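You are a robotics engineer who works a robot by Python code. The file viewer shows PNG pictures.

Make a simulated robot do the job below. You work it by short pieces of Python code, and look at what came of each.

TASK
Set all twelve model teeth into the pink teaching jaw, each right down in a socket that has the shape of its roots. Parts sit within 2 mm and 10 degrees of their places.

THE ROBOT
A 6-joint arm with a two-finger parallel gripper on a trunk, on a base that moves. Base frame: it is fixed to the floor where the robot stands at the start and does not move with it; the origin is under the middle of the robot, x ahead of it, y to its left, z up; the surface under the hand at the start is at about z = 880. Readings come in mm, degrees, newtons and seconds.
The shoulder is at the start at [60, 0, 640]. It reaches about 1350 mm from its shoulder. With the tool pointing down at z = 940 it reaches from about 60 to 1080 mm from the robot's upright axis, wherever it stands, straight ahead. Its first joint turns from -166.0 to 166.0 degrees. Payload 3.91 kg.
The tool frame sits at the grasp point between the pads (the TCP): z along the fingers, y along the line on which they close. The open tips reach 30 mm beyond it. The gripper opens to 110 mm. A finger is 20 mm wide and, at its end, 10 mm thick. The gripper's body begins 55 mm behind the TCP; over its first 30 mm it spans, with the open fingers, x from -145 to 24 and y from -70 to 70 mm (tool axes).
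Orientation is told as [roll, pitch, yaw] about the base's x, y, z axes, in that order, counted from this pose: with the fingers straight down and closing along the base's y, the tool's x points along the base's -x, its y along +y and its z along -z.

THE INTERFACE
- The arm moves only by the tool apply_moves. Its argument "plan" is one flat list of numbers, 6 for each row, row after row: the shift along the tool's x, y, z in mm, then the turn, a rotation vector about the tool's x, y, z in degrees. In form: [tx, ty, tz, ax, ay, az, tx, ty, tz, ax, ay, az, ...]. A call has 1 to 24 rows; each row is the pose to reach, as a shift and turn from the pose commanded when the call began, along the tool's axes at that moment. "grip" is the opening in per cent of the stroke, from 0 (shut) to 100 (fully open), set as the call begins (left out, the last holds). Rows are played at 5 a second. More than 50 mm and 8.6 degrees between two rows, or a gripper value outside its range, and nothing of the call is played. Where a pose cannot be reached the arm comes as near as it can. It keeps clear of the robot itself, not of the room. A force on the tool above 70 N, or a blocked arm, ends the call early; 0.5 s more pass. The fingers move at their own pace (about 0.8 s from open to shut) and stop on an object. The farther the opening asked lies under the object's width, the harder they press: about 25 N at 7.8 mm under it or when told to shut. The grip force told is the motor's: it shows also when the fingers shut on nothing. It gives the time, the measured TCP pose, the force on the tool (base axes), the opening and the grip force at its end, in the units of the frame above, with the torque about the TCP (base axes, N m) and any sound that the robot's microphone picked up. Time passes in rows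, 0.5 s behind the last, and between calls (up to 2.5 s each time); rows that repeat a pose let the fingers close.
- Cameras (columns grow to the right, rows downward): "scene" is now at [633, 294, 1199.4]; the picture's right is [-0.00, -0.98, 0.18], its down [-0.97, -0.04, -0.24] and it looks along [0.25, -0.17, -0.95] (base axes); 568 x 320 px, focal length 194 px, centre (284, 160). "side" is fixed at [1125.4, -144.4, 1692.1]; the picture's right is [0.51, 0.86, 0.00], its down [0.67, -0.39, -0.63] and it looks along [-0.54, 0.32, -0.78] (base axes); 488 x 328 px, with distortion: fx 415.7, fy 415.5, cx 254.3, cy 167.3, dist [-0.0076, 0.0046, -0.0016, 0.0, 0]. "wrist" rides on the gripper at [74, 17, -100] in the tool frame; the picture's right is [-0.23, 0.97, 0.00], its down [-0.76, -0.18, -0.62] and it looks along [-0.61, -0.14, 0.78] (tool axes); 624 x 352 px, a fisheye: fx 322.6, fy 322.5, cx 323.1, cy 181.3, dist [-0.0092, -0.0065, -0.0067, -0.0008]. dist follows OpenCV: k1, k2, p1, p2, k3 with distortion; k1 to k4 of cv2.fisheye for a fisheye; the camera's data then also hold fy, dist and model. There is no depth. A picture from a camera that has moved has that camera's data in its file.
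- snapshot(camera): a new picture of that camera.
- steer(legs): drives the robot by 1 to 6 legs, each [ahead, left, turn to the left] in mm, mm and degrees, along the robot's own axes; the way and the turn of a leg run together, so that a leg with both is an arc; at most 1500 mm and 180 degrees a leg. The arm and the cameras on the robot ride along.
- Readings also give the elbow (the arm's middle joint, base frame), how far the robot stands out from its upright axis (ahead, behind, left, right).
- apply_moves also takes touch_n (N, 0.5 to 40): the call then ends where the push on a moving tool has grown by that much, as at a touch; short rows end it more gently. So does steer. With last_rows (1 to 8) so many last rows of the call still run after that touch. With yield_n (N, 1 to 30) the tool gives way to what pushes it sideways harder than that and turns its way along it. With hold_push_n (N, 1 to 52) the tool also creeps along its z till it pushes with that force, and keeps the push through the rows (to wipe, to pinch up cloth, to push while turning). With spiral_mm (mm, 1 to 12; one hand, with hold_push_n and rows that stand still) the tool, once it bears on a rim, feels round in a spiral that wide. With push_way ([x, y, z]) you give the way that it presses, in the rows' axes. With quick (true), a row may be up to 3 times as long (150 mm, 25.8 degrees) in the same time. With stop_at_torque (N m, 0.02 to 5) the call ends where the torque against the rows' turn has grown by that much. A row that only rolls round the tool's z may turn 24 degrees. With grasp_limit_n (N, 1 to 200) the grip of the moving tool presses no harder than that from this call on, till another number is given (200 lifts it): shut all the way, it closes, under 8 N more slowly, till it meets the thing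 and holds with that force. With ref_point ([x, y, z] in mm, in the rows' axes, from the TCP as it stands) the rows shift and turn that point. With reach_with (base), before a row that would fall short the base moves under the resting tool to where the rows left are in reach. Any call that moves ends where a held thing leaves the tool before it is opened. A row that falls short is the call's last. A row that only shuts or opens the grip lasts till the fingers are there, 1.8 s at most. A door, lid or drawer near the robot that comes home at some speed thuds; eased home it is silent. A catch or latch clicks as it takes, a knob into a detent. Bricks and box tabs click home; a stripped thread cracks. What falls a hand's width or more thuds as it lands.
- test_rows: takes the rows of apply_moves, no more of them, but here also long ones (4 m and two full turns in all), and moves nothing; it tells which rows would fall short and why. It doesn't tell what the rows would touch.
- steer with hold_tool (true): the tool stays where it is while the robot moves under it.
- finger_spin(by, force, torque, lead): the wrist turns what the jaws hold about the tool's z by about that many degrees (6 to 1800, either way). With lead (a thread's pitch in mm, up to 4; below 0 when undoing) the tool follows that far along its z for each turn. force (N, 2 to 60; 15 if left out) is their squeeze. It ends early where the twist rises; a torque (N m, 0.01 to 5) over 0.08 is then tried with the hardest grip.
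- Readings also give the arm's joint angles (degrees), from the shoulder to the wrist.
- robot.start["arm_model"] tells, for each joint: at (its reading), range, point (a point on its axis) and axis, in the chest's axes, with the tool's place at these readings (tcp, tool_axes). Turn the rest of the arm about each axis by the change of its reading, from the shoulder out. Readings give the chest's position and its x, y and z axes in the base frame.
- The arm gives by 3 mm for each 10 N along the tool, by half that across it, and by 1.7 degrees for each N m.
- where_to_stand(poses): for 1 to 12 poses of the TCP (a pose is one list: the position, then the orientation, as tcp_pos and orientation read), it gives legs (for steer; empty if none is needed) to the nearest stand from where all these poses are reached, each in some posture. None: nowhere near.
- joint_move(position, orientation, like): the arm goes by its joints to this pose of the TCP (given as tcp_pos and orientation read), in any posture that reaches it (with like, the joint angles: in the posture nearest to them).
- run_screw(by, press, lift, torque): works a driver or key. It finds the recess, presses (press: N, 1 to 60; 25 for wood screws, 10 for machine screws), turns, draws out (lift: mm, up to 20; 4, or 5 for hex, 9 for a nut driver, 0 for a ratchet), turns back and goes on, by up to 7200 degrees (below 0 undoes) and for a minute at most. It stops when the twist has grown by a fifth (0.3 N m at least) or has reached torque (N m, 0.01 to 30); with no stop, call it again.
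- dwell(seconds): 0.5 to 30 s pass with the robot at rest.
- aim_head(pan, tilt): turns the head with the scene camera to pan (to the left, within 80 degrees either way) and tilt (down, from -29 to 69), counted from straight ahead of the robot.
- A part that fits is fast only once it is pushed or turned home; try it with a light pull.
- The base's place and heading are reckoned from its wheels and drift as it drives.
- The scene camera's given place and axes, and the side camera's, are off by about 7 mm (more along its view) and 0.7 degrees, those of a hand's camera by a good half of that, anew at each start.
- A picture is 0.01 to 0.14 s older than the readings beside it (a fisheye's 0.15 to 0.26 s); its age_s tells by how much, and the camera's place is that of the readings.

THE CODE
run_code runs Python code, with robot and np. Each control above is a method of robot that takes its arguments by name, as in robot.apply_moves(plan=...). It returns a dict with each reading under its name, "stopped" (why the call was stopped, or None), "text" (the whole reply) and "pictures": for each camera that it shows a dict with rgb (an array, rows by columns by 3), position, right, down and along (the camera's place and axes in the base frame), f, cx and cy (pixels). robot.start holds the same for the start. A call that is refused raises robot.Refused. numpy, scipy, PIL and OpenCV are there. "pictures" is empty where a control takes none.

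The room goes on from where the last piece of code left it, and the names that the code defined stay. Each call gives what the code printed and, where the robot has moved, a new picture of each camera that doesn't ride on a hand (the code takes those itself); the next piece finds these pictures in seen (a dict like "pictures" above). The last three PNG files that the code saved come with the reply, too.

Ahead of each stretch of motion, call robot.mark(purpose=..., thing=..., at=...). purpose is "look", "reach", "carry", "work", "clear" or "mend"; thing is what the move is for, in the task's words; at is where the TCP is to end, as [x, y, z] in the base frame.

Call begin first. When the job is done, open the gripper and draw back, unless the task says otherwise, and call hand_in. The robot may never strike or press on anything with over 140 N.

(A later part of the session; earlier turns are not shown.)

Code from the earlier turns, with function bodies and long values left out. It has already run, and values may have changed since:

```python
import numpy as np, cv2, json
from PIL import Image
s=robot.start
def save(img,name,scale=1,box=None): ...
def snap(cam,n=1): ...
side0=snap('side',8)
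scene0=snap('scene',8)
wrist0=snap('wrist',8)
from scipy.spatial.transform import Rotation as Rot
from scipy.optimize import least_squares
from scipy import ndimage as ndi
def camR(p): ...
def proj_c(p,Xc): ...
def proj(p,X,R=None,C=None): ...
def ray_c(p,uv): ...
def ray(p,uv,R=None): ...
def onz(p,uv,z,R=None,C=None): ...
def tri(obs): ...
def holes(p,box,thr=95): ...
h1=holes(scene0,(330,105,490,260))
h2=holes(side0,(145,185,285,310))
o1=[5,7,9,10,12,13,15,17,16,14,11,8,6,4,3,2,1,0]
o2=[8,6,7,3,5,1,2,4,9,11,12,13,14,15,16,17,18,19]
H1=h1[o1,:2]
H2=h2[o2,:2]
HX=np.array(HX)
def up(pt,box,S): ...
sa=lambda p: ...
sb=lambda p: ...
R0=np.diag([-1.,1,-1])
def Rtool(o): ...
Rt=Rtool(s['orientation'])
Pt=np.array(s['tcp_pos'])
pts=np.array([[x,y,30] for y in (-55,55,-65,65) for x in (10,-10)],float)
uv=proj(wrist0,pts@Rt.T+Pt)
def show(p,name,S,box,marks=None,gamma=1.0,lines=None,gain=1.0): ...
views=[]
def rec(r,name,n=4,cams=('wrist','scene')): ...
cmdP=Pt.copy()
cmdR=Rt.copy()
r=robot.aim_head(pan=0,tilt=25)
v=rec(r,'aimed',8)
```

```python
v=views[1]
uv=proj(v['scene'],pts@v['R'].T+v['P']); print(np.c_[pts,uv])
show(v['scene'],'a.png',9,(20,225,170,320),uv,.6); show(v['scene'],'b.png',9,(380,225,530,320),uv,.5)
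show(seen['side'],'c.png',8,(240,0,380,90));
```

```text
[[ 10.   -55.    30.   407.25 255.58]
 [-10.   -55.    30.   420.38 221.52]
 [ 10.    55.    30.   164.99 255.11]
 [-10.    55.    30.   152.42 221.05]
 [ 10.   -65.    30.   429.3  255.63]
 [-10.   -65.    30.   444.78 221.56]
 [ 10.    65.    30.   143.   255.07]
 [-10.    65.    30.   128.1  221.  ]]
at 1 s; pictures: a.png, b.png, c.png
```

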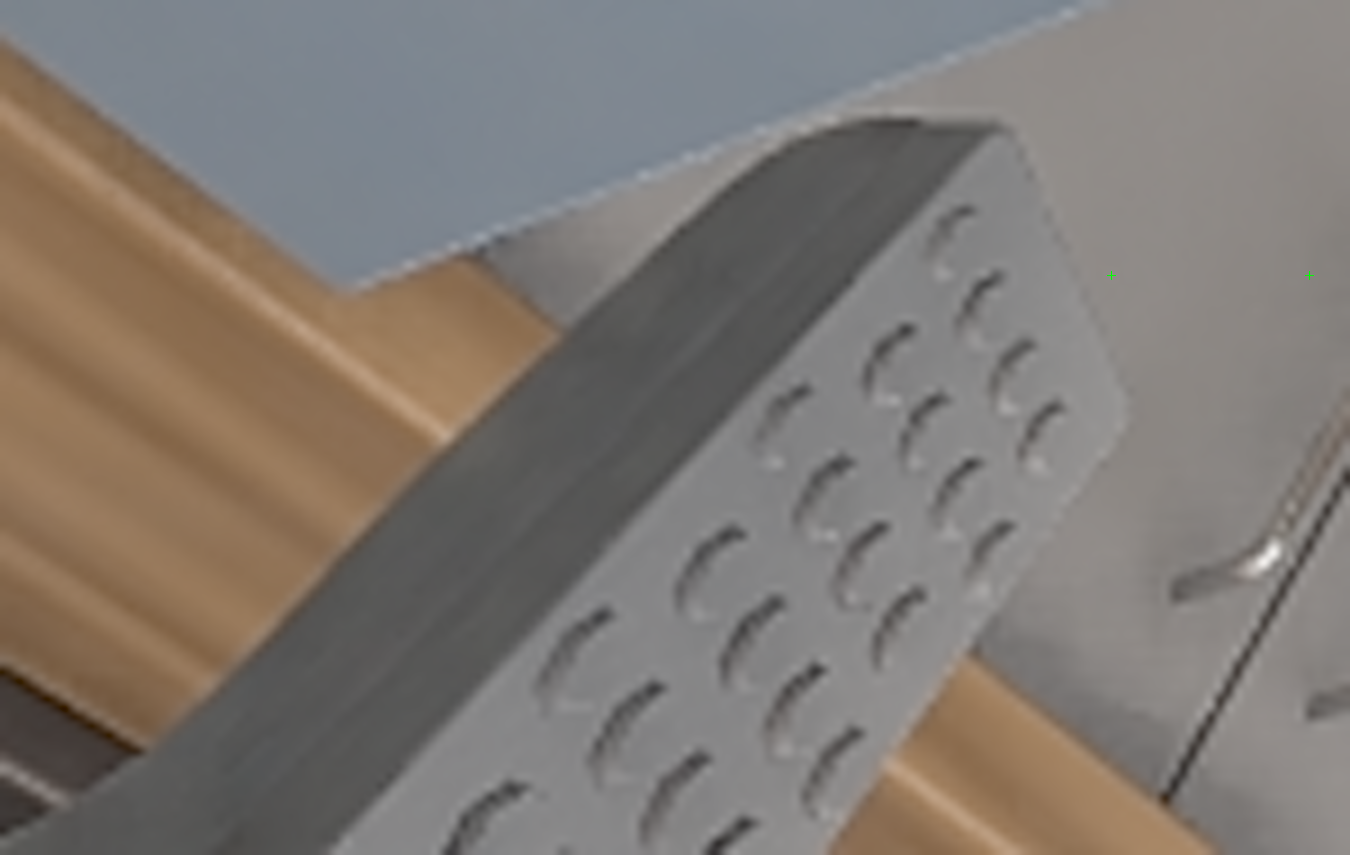

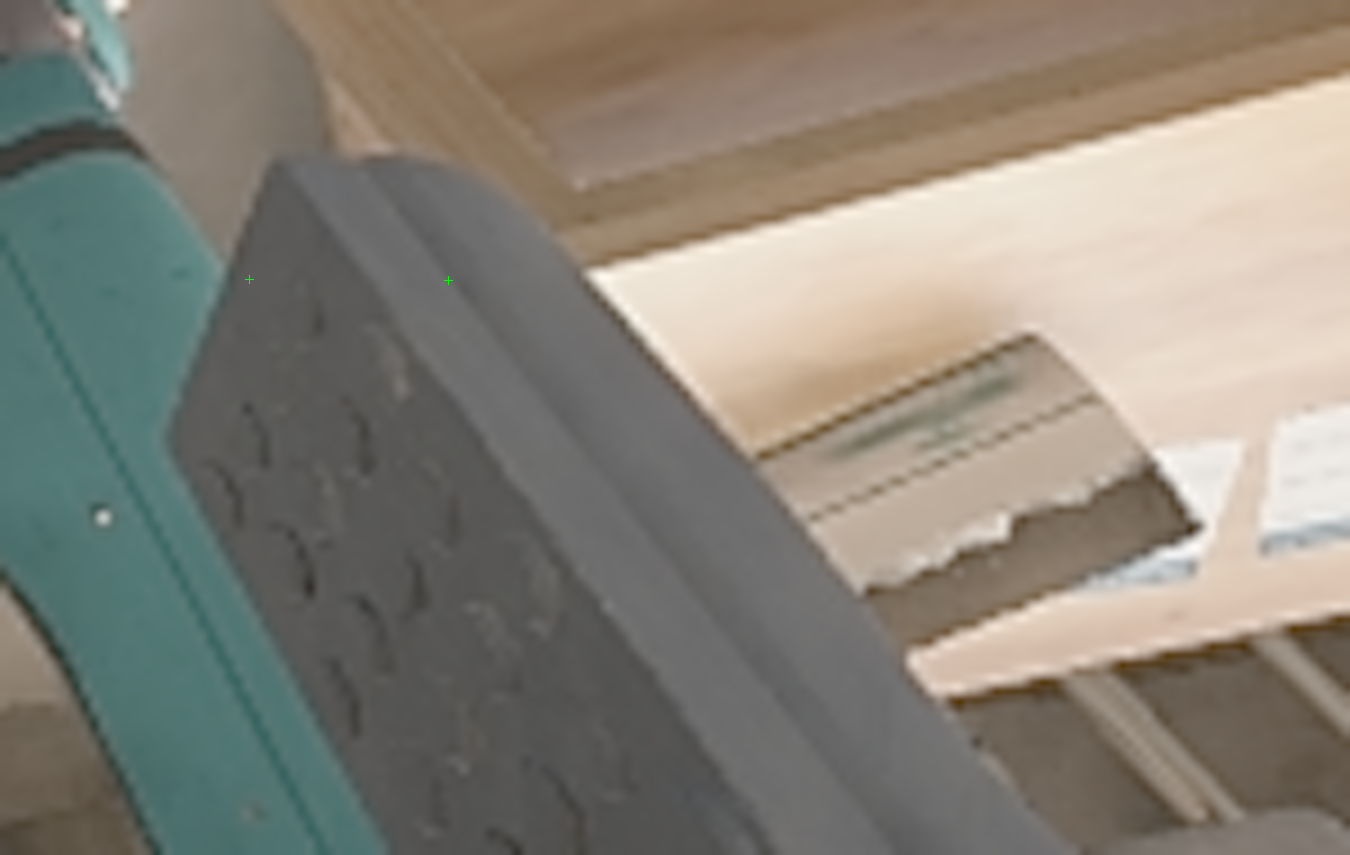

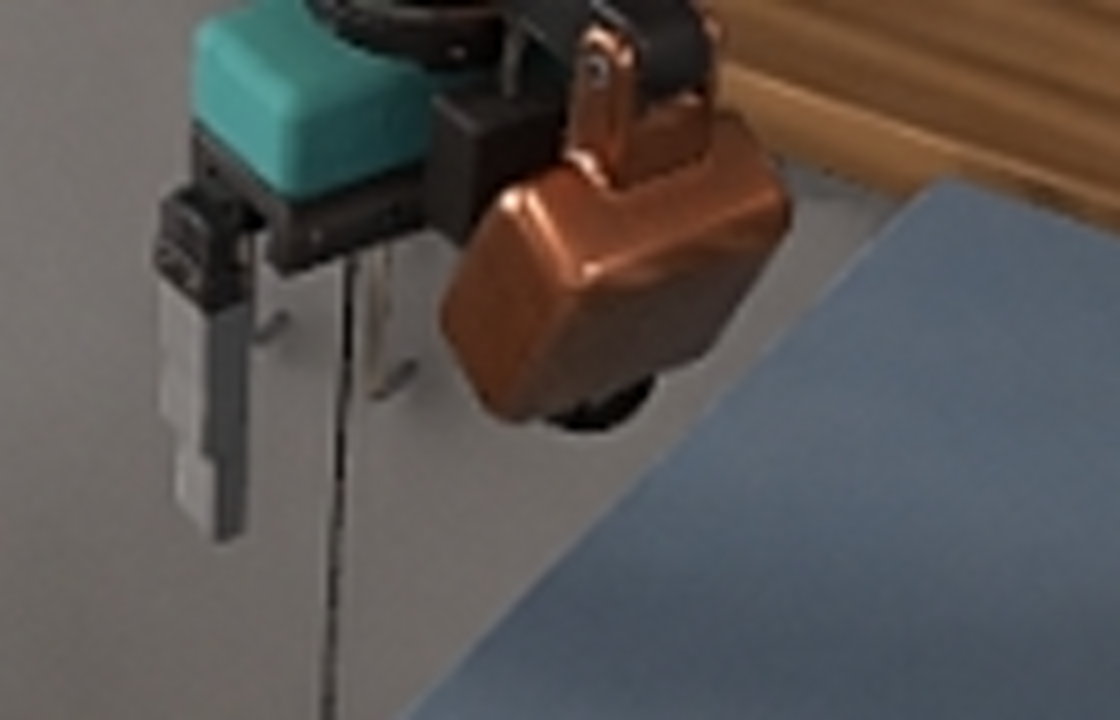

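```python
from scipy.spatial.transform import Slerp
def Ryaw(y): return Rtool([0,0,y])
def rows_from(poses):
    out=[]
    for P,R in poses:
        out+=list(cmdR.T@(P-cmdP))+list(Rot.from_matrix(cmdR.T@R).as_rotvec(degrees=True))
    return [float(x) for x in out]
def bez(ctrl,t):
    c=[np.asarray(x,float)[None,:]*np.ones((len(t),1)) for x in ctrl]
    while len(c)>1: c=[(1-t)[:,None]*a+t[:,None]*b for a,b in zip(c[:-1],c[1:])]
    return c[0]
def timed(curve,R1,vmax=40.,wmax=7.,rot_span=(0,1),nmin=2,R_from=None):
    R_from=cmdR if R_from is None else R_from
    d=np.r_[0,np.cumsum(np.linalg.norm(np.diff(curve,axis=0),axis=1))]+np.arange(len(curve))*1e-9; L=d[-1]
    sl=Slerp([0,1],Rot.from_matrix([R_from,R1]))
    for n in range(nmin,25):
        t=np.arange(1,n+1)/n; u=0.25*t+0.75*(3*t**2-2*t**3)
        P=np.stack([np.interp(u*L,d,curve[:,k]) for k in range(3)],1)
        w=np.clip((u-rot_span[0])/(rot_span[1]-rot_span[0]),0,1)
        Rs=sl(w).as_matrix()
        dp=np.linalg.norm(np.diff(np.vstack([curve[0],P]),axis=0),axis=1).max()
        dw=np.diff(np.r_[0,w]).max()*np.degrees(Rot.from_matrix(R_from.T@R1).magnitude())
        if dp<=vmax and dw<=wmax: break
    return list(zip(P,Rs))
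log=[]
def play(poses,grip_mm=None,quiet=False,**kw):
    global cmdP,cmdR
    if grip_mm is not None: kw['grip']=float(grip_mm/110*100)
    r=robot.apply_moves(plan=rows_from(poses),**kw)
    cmdP,cmdR=poses[-1][0].copy(),poses[-1][1].copy()
    log.append((cmdP.copy(),cmdR.copy(),{k:x for k,x in r.items() if k!='pictures'}))
    extra={k:x for k,x in r.items() if k not in ('pictures','text','stopped','clock','tcp_pos','orientation','contact_force','torque','opening','grip_force','joint angles','elbow','robot x, y, heading','stands out','chest position','chest axes','head pan, tilt')}
    if not quiet: print('t',r['clock'],'rows',len(poses),'stop',r['stopped'],'cmd',cmdP,'tcp',r['tcp_pos'],r['orientation'],'F',r['contact_force'],'T',r['torque'],'open',r['opening'],r['grip_force'],extra)
    return r
cmdP=(views[0]['P']+views[1]['P'])/2; cmdR=Rtool([-0.15,0.15,-0.1])
Ph=np.array([605.,450.,990.])
ctrl=[cmdP,np.array([605,450,1090.]),Ph]
full=bez(ctrl,np.linspace(0,1,201))
robot.mark(purpose='reach',thing='molar model tooth',at=[605,450,938])
r=play(timed(full[:116],Ryaw(20)),grip_mm=50)
v=rec(r,'in1',6)
show(v['scene'],'a.png',2.5,(0,0,568,320));show(v['wrist'],'b.png',2.3,(0,0,624,352));
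print(list(r['pictures'].keys()))
```

```text
t 3.9 rows 6 stop None cmd [ 585.89  424.5  1068.85] tcp [585.6, 424.7, 1069.7] [0.2, -0.2, 19.8] F [-0.1, 0.2, -0.1] T [0.04, 0.0, 0.01] open 50.1 0.2 {"joints allow a turn about the tool's z of": [150.0, -190.0]}
[]
at 4 s; pictures: scene, side, a.png, b.png
```

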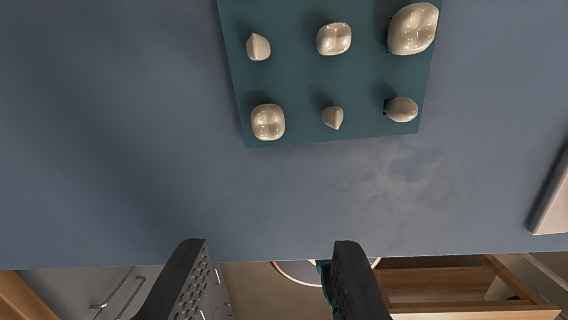

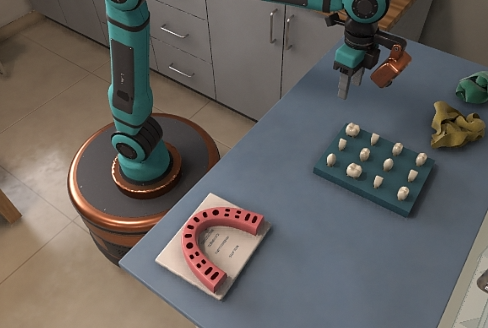

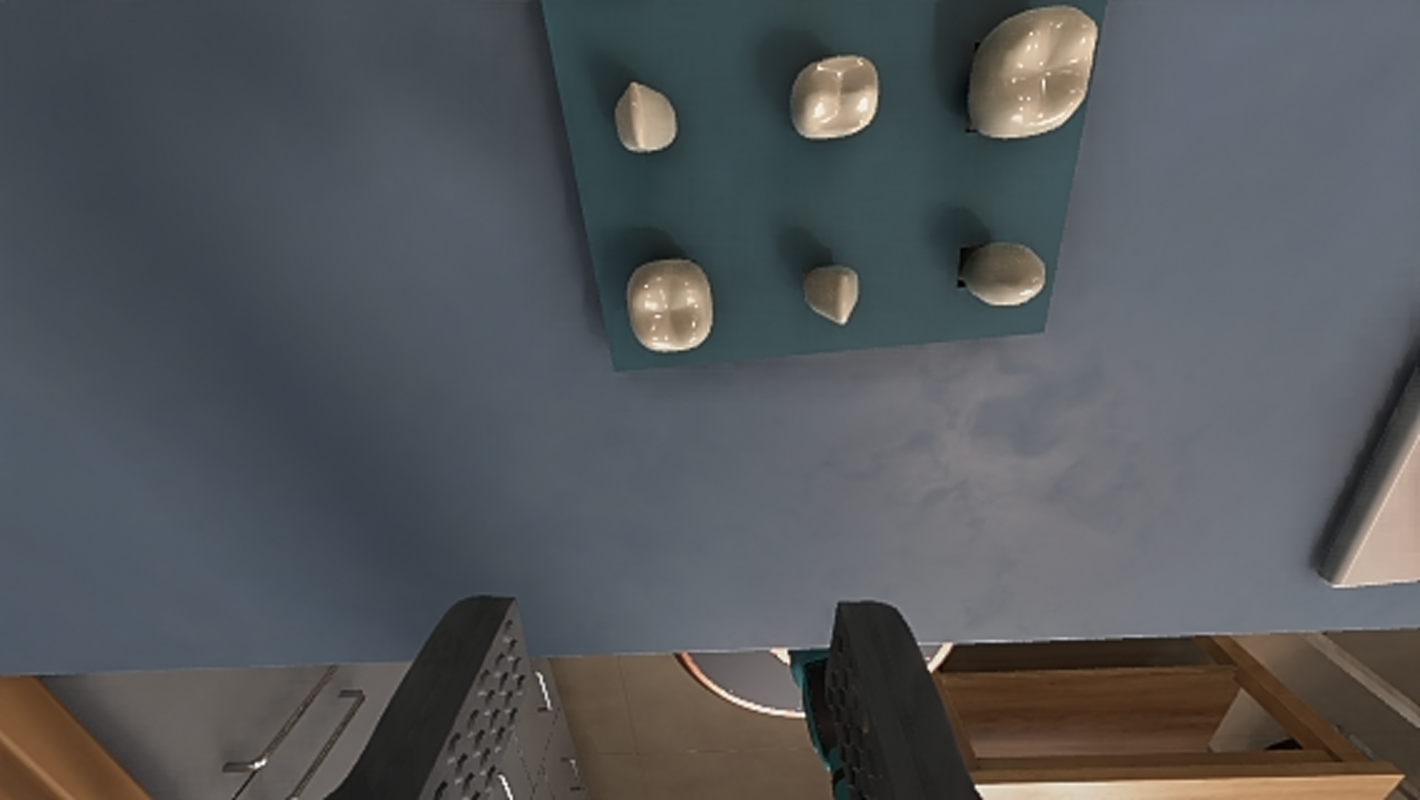

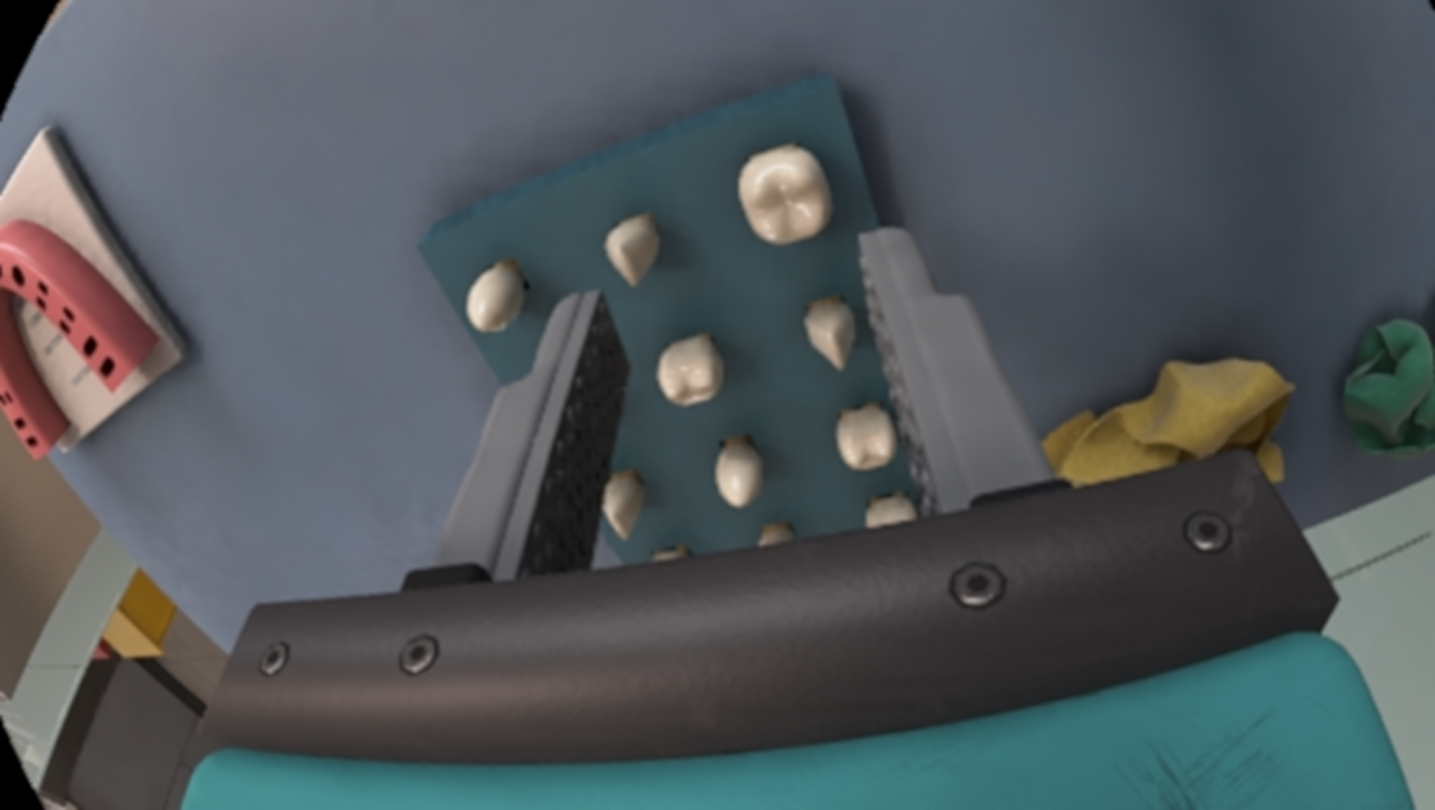

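```python
r=play(timed(full[115:],Ryaw(25.7),vmax=30))
v=rec(r,'in2',6)
show(v['scene'],'a.png',2.5,(0,0,568,320));show(v['wrist'],'b.png',2.3,(0,0,624,352));
for v in views:
    for nm in ('wrist','scene'):
        p=v[nm]; print(v['name'],nm,v['R'].T@(p['position']-v['P']), Rot.from_matrix(v['R'].T@camR(p)).as_rotvec(degrees=True))
```

```text
t 5.2 rows 4 stop None cmd [605. 450. 990.] tcp [605.6, 450.0, 993.4] [0.0, -0.2, 25.8] F [0.3, -0.6, 0.2] T [0.02, -0.01, -0.01] open 50.1 0.2 {"joints allow a turn about the tool's z of": [150.0, -180.0]}
start wrist [  75.21   17.69 -101.7 ] [-27.53 -34.52  98.68]
start scene [-133.85  -14.64  -43.51] [ 19.28  -3.5  -90.54]
aimed wrist [  75.29   17.61 -101.6 ] [-27.6  -34.51  98.69]
aimed scene [-66.29   0.91 -31.43] [-19.61  19.49 -88.52]
in1 wrist [  73.89   17.62 -101.5 ] [-27.43 -34.51  98.74]
in1 scene [-66.12  -0.16 -31.97] [-19.6   19.65 -88.48]
in2 wrist [  74.63   17.92 -100.16] [-27.36 -34.55  98.73]
in2 scene [-65.14   0.11 -30.37] [-19.58  19.65 -88.48]
at 5 s; pictures: scene, side, a.png, b.png
```

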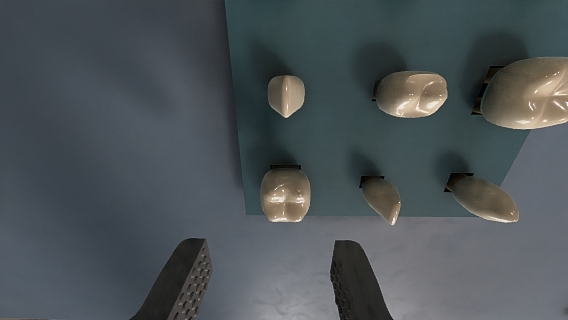

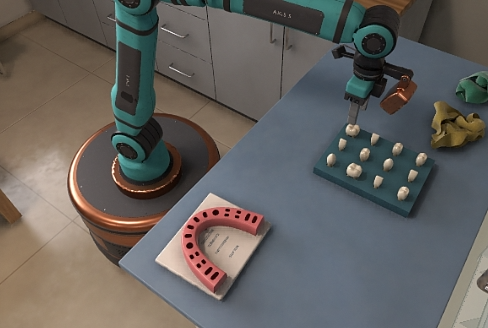

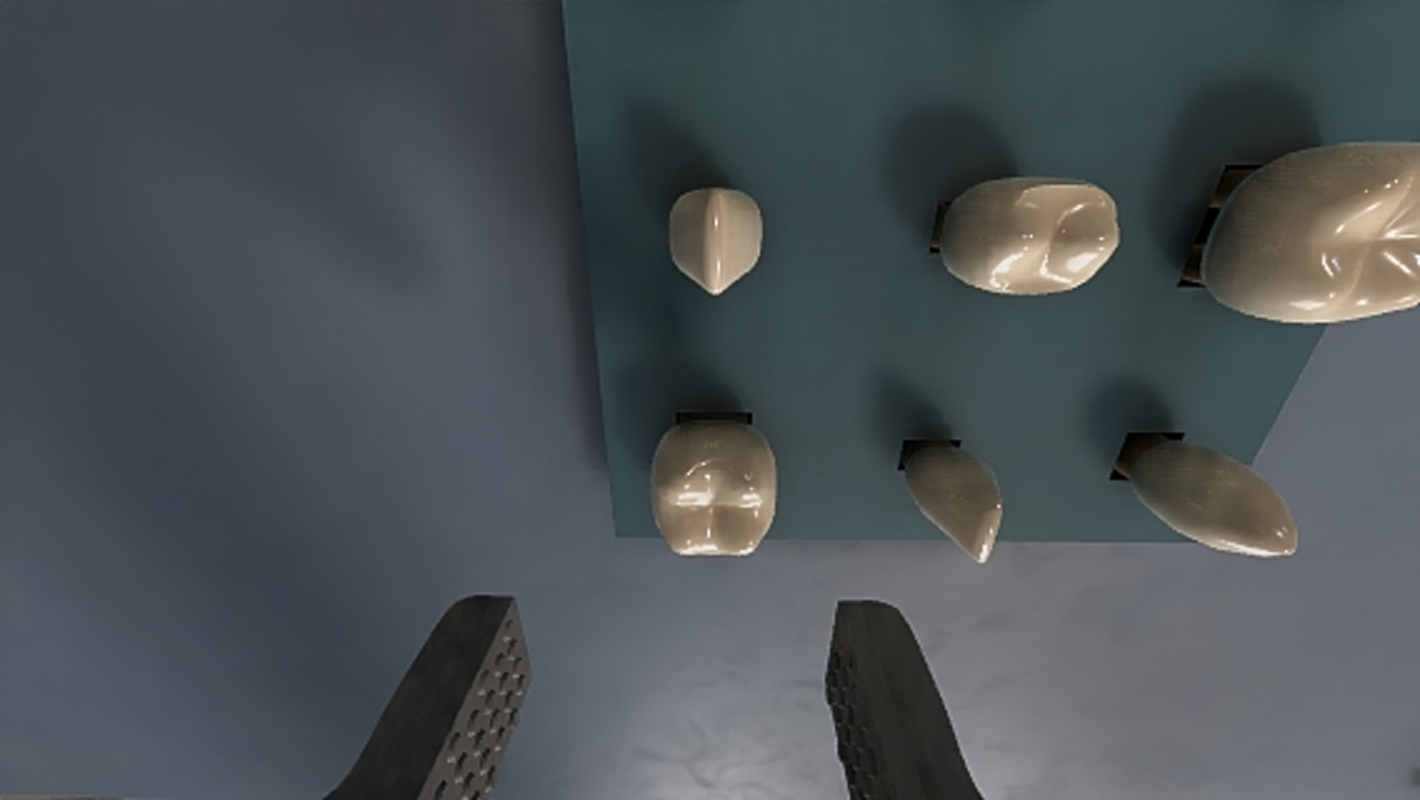

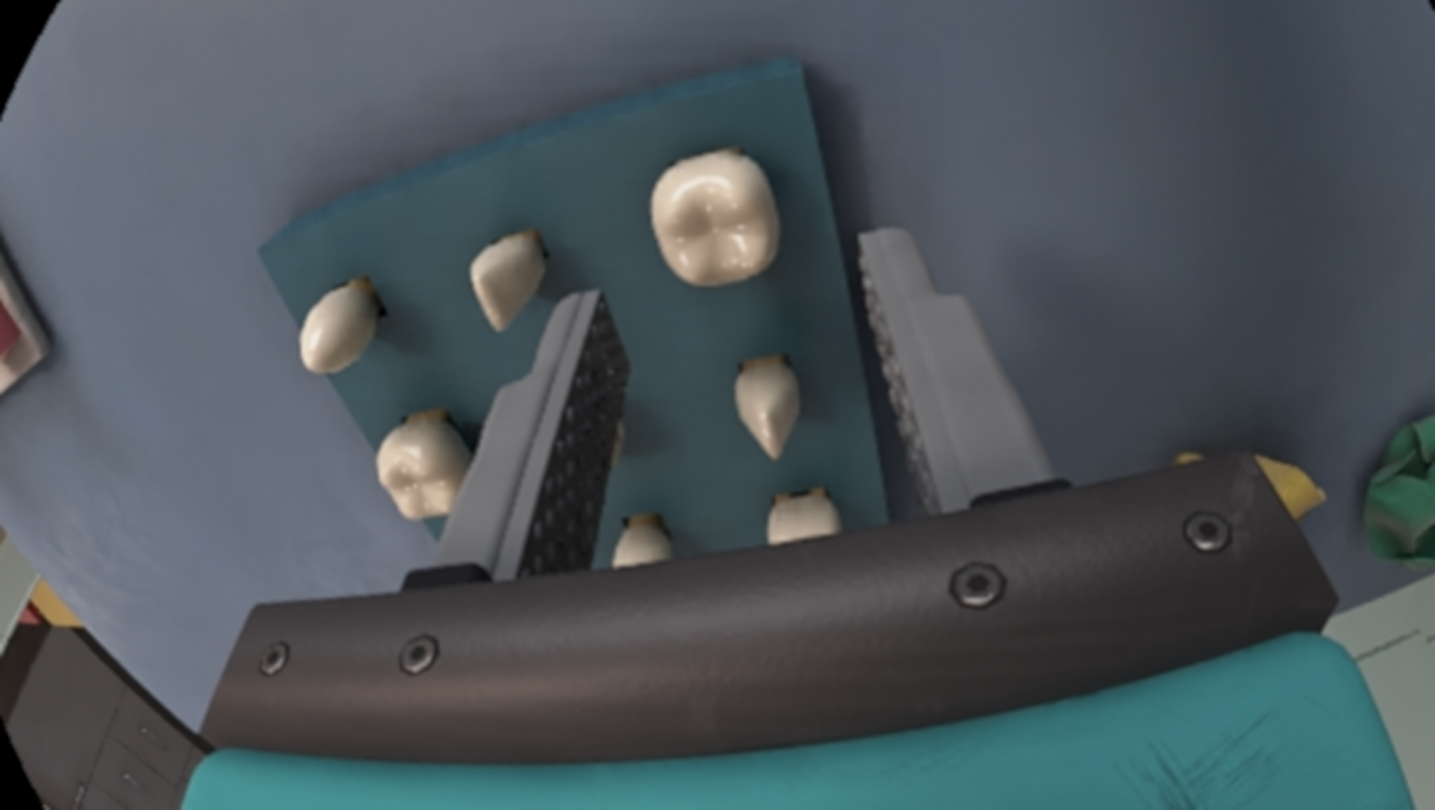

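```python
def Rz(a):
    a=np.radians(a); return np.array([[np.cos(a),-np.sin(a),0],[np.sin(a),np.cos(a),0],[0,0,1]])
def rv(x): return cv2.Rodrigues(np.radians(np.asarray(x,float)))[0]
def irv(R): return Rot.from_matrix(R).as_rotvec(degrees=True)
K={'wrist':{k:wrist0[k] for k in ('f','fy','cx','cy','dist','model')},'scene':{k:scene0[k] for k in ('f','cx','cy')},'side':{k:side0[k] for k in ('f','fy','cx','cy','dist','model')}}
NOM={'wrist':(rv([-27.48,-34.52,98.71]),np.array([74.5,17.5,-100.5])),'scene':(rv([-19.6,19.6,-88.49]),np.array([-65.9,0.2,-31.2]))}
U=lambda x,y,S,b=(0,0):up((x,y),b,S)
fing=[('wrist',(10,-55),(204.1,140.3)),('wrist',(-10,-55),(219.5,170.3)),('wrist',(10,55),(438.0,90.8)),('wrist',(-10,55),(440,126.5)),
('scene',(-10,55),U(1005,125,9,(20,225))),('scene',(10,55),U(1130,418,9,(20,225))),('scene',(-10,-55),U(277,157,9,(380,225))),('scene',(10,-55),U(163,443,9,(380,225))),
('wrist',(10,-25.05),U(600,290,2.3)),('wrist',(-10,-25.05),U(630,365,2.3)),('wrist',(10,25.05),U(860,235,2.3)),
('scene',(-10,25.05),U(514,598,2.5)),('scene',(10,25.05),U(533,677,2.5)),('scene',(-10,-25.05),U(838,602,2.5)),('scene',(10,-25.05),U(826,680,2.5))]
TC=np.array([[-1,1],[-1,-1],[1,-1],[1,1]],float)
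tobs=[(0,'scene0',3,U(90,262,5,(40,50))),(0,'scene0',2,U(737,98,5,(40,50))),(0,'scene0',1,U(1020,770,5,(40,50))),(0,'scene0',0,U(330,1088,5,(40,50))),
(0,'side',3,U(1080,445,8,(300,105))),(0,'side',2,U(866,862,8,(300,105))),(0,'side',1,U(110,497,8,(300,105))),(0,'side',0,U(368,143,8,(300,105))),
(0,'wrist',1,U(678,287,2)),(1,'scene',0,U(424,179,2.5)),(2,'scene',0,U(613,371,2.5)),(2,'scene',1,U(1045,331,2.5)),(2,'wrist',1,U(418,245,2.3)),(2,'wrist',0,U(837,83,2.3)),
(3,'scene',0,U(616,537,2.5)),(3,'wrist',0,U(803,66,2.3)),(3,'wrist',1,U(258,252,2.3))]
class Par:
    def __init__(s): s.v={}
    def pack(s,keys): return np.concatenate([np.ravel(s.v[k]) for k in keys])
    def unpack(s,keys,x):
        i=0
        for k in keys:
            n=s.v[k].size; s.v[k]=x[i:i+n].reshape(s.v[k].shape).copy(); i+=n
par=Par(); V=par.v
for k in ('wrist','scene','scene0','side'): V[k]=np.zeros(6)
for i in range(len(views)): V['v%d'%i]=np.zeros(6)
V['tray']=np.array([713.2,437,900,25.7,120,90.])
def toolpose(i):
    d=V['v%d'%i]; v=views[i]; return rv(d[3:])@v['R'],v['P']+d[:3]
def handcam(c):
    d=V[c]; R,t=NOM[c]; return R@rv(d[3:]),t+R@d[:3]
def campose(i,c):
    if c in ('side','scene0'):
        p=side0 if c=='side' else scene0; R=camR(p); d=V[c]; return R@rv(d[3:]),p['position']+R@d[:3]
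    Rt_,Pt_=toolpose(i); R,t=handcam(c); return Rt_@R,Pt_+Rt_@t
def KK(c): return K['scene' if c=='scene0' else c]
def pw(i,c,X):
    R,C=campose(i,c); return proj_c(KK(c),(np.atleast_2d(X)-C)@R)
def pt(c,X):
    R,C=handcam(c); return proj_c(KK(c),(np.atleast_2d(X)-C)@R)
def tray2w(L): t=V['tray']; return np.atleast_2d(L)@Rz(t[3]).T+t[:3]
V['H']=HX[:,:2].copy(); V['jz']=np.array([917.])
def res0():
    r=[]
    for c,(x,y),uv in fing: r+=list((pt(c,[x,y,30])[0]-uv)/.5)
    for i,c,k,uv in tobs: r+=list((pw(i,c,tray2w(np.r_[TC[k]*V['tray'][4:6],0]))[0]-uv)/.6)
    X=np.c_[V['H'],np.full(18,V['jz'][0])]
    r+=list(((pw(0,'scene0',X)-H1)/.3).ravel())+list(((pw(0,'side',X)-H2)/.3).ravel())
    for k in ('scene','scene0','side'): r+=list(V[k]/[7,7,10,.7,.7,.7])
    r+=list((V['scene']-V['scene0'])/[1,1,1,.1,.1,.1])
    r+=list(V['wrist']/[4,4,5,.4,.4,.4])
    for i in range(len(views)): r+=list(V['v%d'%i]/[.7,.7,.7,.15,.15,.15])
    return np.array(r)
def solve(fun,keys,**kw):
    def f(x): par.unpack(keys,x); return fun()
    s_=least_squares(f,par.pack(keys),**kw); par.unpack(keys,s_.x); return s_
s_=solve(res0,list(V.keys()))
print(s_.cost); print(s_.fun[:64].reshape(-1,2).T)
for k in V:
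    if k!='H': print(k,V[k])
```

```text
87.53950169690822
[[-0.08  1.42 -0.31 -0.31 -1.2   0.68  0.65 -0.07  1.4   2.54 -3.92  2.51  1.92 -1.6  -2.77 -0.22 -1.14 -0.47  0.61 -0.48  0.53  0.03 -0.1   1.02 -0.73  0.96 -0.07
  -0.38  0.21  0.06  0.52 -2.39]
 [-1.98  2.56 -2.13  3.72 -2.35  0.25 -2.27  1.51 -2.23  2.85 -1.67 -1.31  3.09 -1.24  3.8   0.13  0.5  -0.13  0.27  0.44 -0.28 -0.34  0.09  0.39 -0.67 -0.21 -0.77
  -0.28 -0.72 -0.87  0.38 -1.1 ]]
wrist [ 1.04  0.3   5.16 -0.23 -0.09  0.21]
scene [ 5.55 -6.06  3.03  0.17 -0.23 -0.6 ]
scene0 [ 4.36 -5.04  2.83  0.15 -0.29 -0.67]
side [ 2.03 -1.29  5.32 -0.22 -0.34  0.11]
v0 [ 0.34  0.59  0.16  0.12 -0.09  0.07]
v1 [ 0.57  0.46  0.25  0.12 -0.13 -0.04]
v2 [-0.09 -0.59 -0.53 -0.07  0.02  0.04]
v3 [-0.35 -1.01  0.26 -0.17 -0.01 -0.27]
tray [714.95 430.4  902.38  26.31 119.52  89.23]
jz [920.41]
at 5 s; pictures: none, as the robot has not moved
```

```python
V['pad']=np.array([9.,0.4,30.])
def padpt(x,y,z=None):
    w,dy,zt=V['pad']; return np.array([np.sign(x)*w,y+np.sign(y)*dy,zt if z is None else z])
def res0():
    r=[]
    for c,(x,y),uv in fing: r+=list((pt(c,padpt(x,y))[0]-uv)/.6)
    for i,c,k,uv in tobs: r+=list((pw(i,c,tray2w(np.r_[TC[k]*V['tray'][4:6],0]))[0]-uv)/.6)
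    X=np.c_[V['H'],np.full(18,V['jz'][0])]
    r+=list(((pw(0,'scene0',X)-H1)/.3).ravel())+list(((pw(0,'side',X)-H2)/.3).ravel())
    for k in ('scene','scene0','side'): r+=list(V[k]/[7,7,10,.7,.7,.7])
    r+=list((V['scene']-V['scene0'])/[1,1,1,.1,.1,.1])
    r+=list(V['wrist']/[4,4,5,.4,.4,.4]); r+=list((V['pad']-[9.5,0.3,30])/[1,.5,.5])
    for i in range(len(views)): r+=list(V['v%d'%i]/[.7,.7,.7,.15,.15,.15])
    return np.array(r)
s_=solve(res0,list(V.keys()))
print(s_.cost); print(s_.fun[:64].reshape(-1,2).T)
for k in V:
    if k!='H': print(k,V[k])
def ortho(i,c,z,org,ang,size,res=0.25,gamma=.7):
    # picture of plane z, x to the right and y up in the frame (org, ang)
    nx,ny=int(size[0]/res),int(size[1]/res)
    gx,gy=np.meshgrid((np.arange(nx)-(nx-1)/2)*res,-(np.arange(ny)-(ny-1)/2)*res)
    X=np.c_[gx.ravel(),gy.ravel(),np.zeros(gx.size)]@Rz(ang).T+[org[0],org[1],z]
    uv=pw(i,c,X).reshape(ny,nx,2).astype(np.float32)
    f=views[i]['scene' if c=='scene0' else c]['f32']
    im=cv2.remap(f,uv[...,0],uv[...,1],cv2.INTER_CUBIC)
    return np.ascontiguousarray((np.clip(im/255,0,1)**gamma*255).astype(np.uint8))
ims=[]
for c in ('scene','wrist'):
    o=tray2w([-60,0,0])[0]; im=ortho(3,c,o[2],o,V['tray'][3],(140,200),.2)
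    for u in (-30,30): cv2.line(im,(int(350+u*5),0),(int(350+u*5),999),(0,255,0),1)
    for u in (-60,0,60): cv2.line(im,(0,int(500+u*5)),(699,int(500+u*5)),(0,255,0),1)
    ims.append(im)
Image.fromarray(np.hstack(ims)).save('a.png')
```

```text
17.7627843771893
[[ 0.89  0.48 -0.06 -0.19  0.09 -0.04 -0.45  0.46  0.12 -0.22 -0.78  0.29 -0.82  0.51 -0.04 -0.23 -0.6   0.06  0.38 -0.34  0.56 -0.17 -0.14  0.58 -0.58  0.94 -0.32
   0.16  0.09  0.05  0.4  -1.55]
 [-0.11  0.17 -0.49  0.25 -0.33 -1.77 -0.24 -0.65  0.13  0.49 -0.35  0.51  0.59  0.65  1.27  0.14  0.45 -0.37  0.38  0.29 -0.05 -0.12 -0.01  0.38  0.02  0.28 -0.15
   0.28 -0.27 -0.73  0.6  -1.  ]]
wrist [ 1.06  0.88  2.41 -0.27 -0.11  0.29]
scene [ 5.7  -6.57  1.29  0.25 -0.25 -0.6 ]
scene0 [ 5.35 -5.73  1.29  0.22 -0.28 -0.65]
side [ 0.8  -0.07 -3.37 -0.22 -0.34  0.15]
v0 [ 0.27  0.31  0.14  0.06 -0.07  0.04]
v1 [ 0.07  0.35  0.19  0.1  -0.03  0.01]
v2 [-0.08 -0.33 -0.24 -0.03  0.02  0.05]
v3 [ 0.06 -0.44  0.   -0.07 -0.02 -0.22]
tray [716.45 430.8  901.51  26.3  120.66  90.33]
jz [919.94]
pad [ 9.53  1.02 29.83]
at 5 s; pictures: a.png
```

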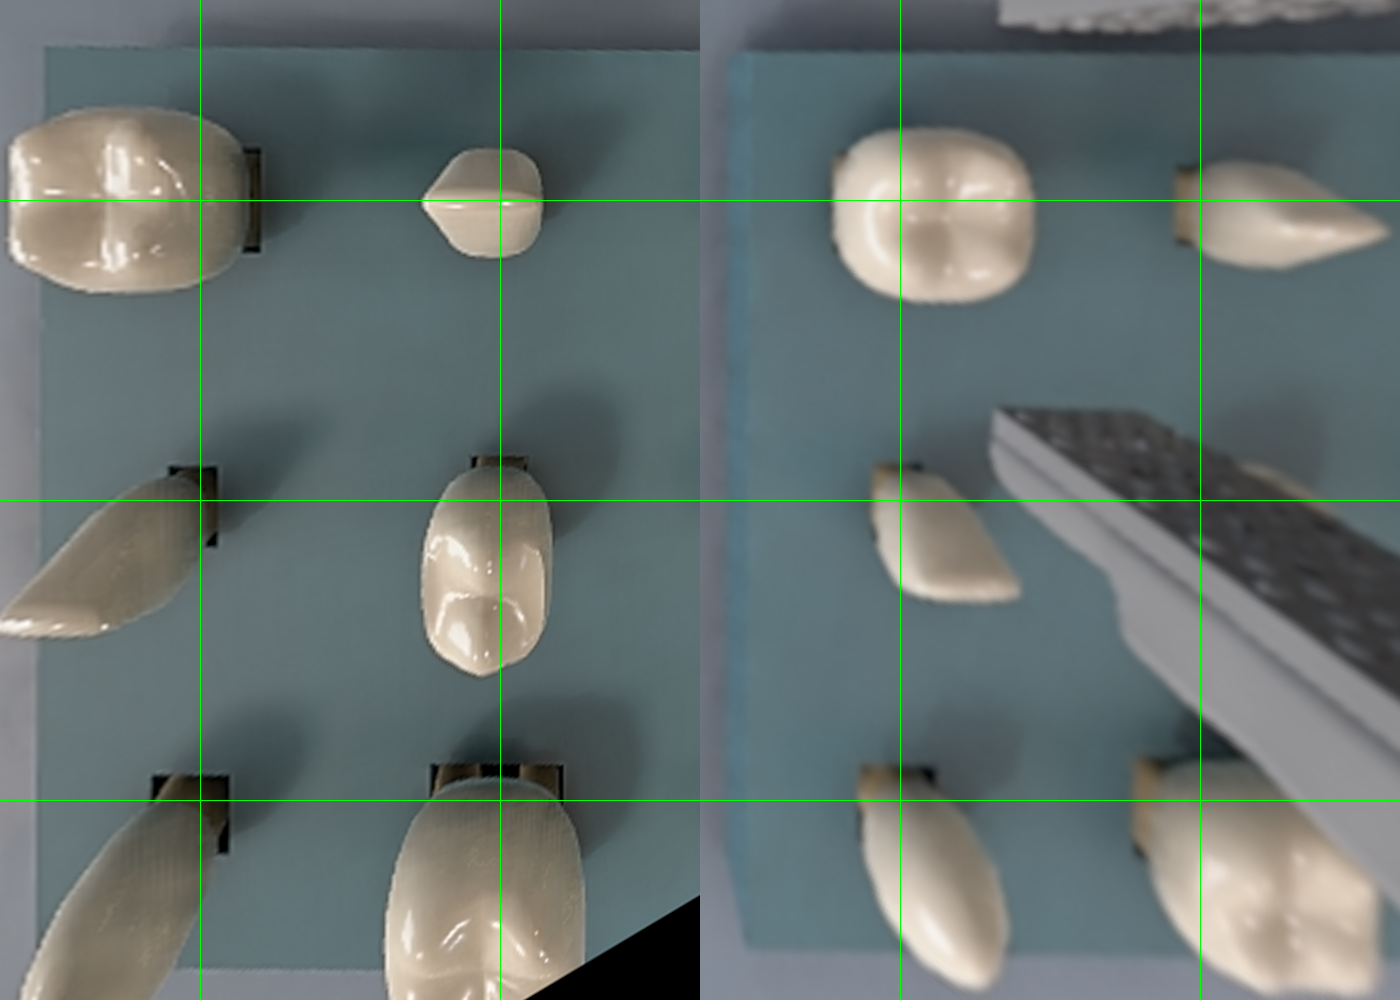

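```python
def img(i,c): return views[i]['scene' if c=='scene0' else c]['f32']
def samp(f,uv):
    uv=np.asarray(uv,np.float32)
    return cv2.remap(f,np.ascontiguousarray(uv[...,0]),np.ascontiguousarray(uv[...,1]),cv2.INTER_CUBIC,borderMode=cv2.BORDER_REPLICATE)
def find_edges(f,uv,nrm,rng=4.,half=2.,mincon=10):
    # returns offset along the normal, colours at both sides
    ts=np.arange(-rng-half,rng+half+.01,.125); k=int(half/.125)
    pr=samp(f,uv[:,None,:]+ts[None,:,None]*nrm[:,None,:])
    g=np.linalg.norm(ndi.gaussian_filter1d(pr,5,axis=1,order=1),axis=2)
    j=g[:,k:-k].argmax(1)+k; n=np.arange(len(uv))
    a,b,c=g[n,j-1],g[n,j],g[n,j+1]; off=ts[j]+.125*np.clip(.5*(a-c)/(a-2*b+c-1e-9),-1,1)
    ci,co=pr[n,j-k],pr[n,j+k]; q=uv+off[:,None]*nrm
    ok=(j>k)&(j<len(ts)-k-1)&(np.linalg.norm(ci-co,axis=1)>mincon)&(q[:,0]>4)&(q[:,1]>4)&(q[:,0]<f.shape[1]-5)&(q[:,1]<f.shape[0]-5)
    return q,ok,ci,co
teal=lambda c:(c[...,1]>c[...,0]*1.25)&(c[...,2]<c[...,1]*1.16)&(c[...,2]>c[...,1]*.95)
tabl=lambda c:(c[...,2]>c[...,1]*1.08)&(c[...,1]<c[...,0]*1.25)&(c[...,2]>c[...,0]*1.06)
def trayedge(k,t):
    a=TC[k];b=TC[(k+1)%4]; L=(a[None]*(1-t)[:,None]+b[None]*t[:,None])*V['tray'][4:6]
    return tray2w(np.c_[L,np.zeros(len(t))])
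def infront(i,c,X,lim=70):
    R,C=campose(i,c); d=(X-C)@R; return d[:,2]/np.linalg.norm(d,axis=1)>np.cos(np.radians(lim))
def tray_edges(i,c,rng=4):
    out=[]
    for k in range(4):
        t=np.linspace(.03,.97,40); X=trayedge(k,t)
        nout=Rz(V['tray'][3])@np.r_[(TC[k]+TC[(k+1)%4])/2,0]
        R,C=campose(i,c)
        if (C-X[0])@nout>0: continue
        m=infront(i,c,X)
        if m.sum()<3: continue
        t=t[m];X=X[m]
        uv=pw(i,c,X); tg=pw(i,c,trayedge(k,t+1e-3))-uv; n=np.c_[-tg[:,1],tg[:,0]]; n/=np.linalg.norm(n,axis=1)[:,None]
        n*=np.sign(((pw(i,c,X+nout)-uv)*n).sum(1))[:,None]
        q,ok,ci,co=find_edges(img(i,c),uv,n,rng)
        ok&=teal(ci)&tabl(co)
        if ok.sum()>2: out.append((i,c,k,t[ok],q[ok],n[ok]))
    return out
allc=[(0,'scene0'),(0,'side'),(0,'wrist'),(1,'scene'),(1,'wrist'),(2,'scene'),(2,'wrist'),(3,'scene'),(3,'wrist')]
TE=[e for i,c in allc for e in tray_edges(i,c,7 if (i,c)==(3,'scene') else 3)]
for i,c,k,t,q,n in TE:
    d=((pw(i,c,trayedge(k,t))-q)*n).sum(1); print(i,c,k,len(t),d.mean().round(2),d.std().round(2))
show(views[3]['scene'],'a.png',5,(250,50,530,235),None,.6);show(views[3]['wrist'],'b.png',5,(105,20,395,250),None,.7);
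```

```text
0 scene0 3 8 -0.94 0.29
0 side 0 34 0.03 0.17
0 side 2 12 -0.45 0.13
0 side 3 19 -0.42 0.17
0 wrist 1 24 -2.17 0.23
0 wrist 3 11 1.74 0.11
1 scene 3 7 -0.13 0.11
1 wrist 1 23 -2.03 0.25
1 wrist 3 12 1.63 0.12
2 scene 0 10 -0.34 0.54
2 scene 1 5 -0.08 0.11
2 scene 3 20 -0.08 0.22
2 wrist 1 12 -1.51 0.42
2 wrist 3 10 0.91 0.18
3 scene 1 3 -4.9 0.16
3 scene 3 18 0.2 0.55
3 wrist 1 12 -0.69 0.52
3 wrist 3 28 1.56 0.19
at 5 s; pictures: a.png, b.png
```

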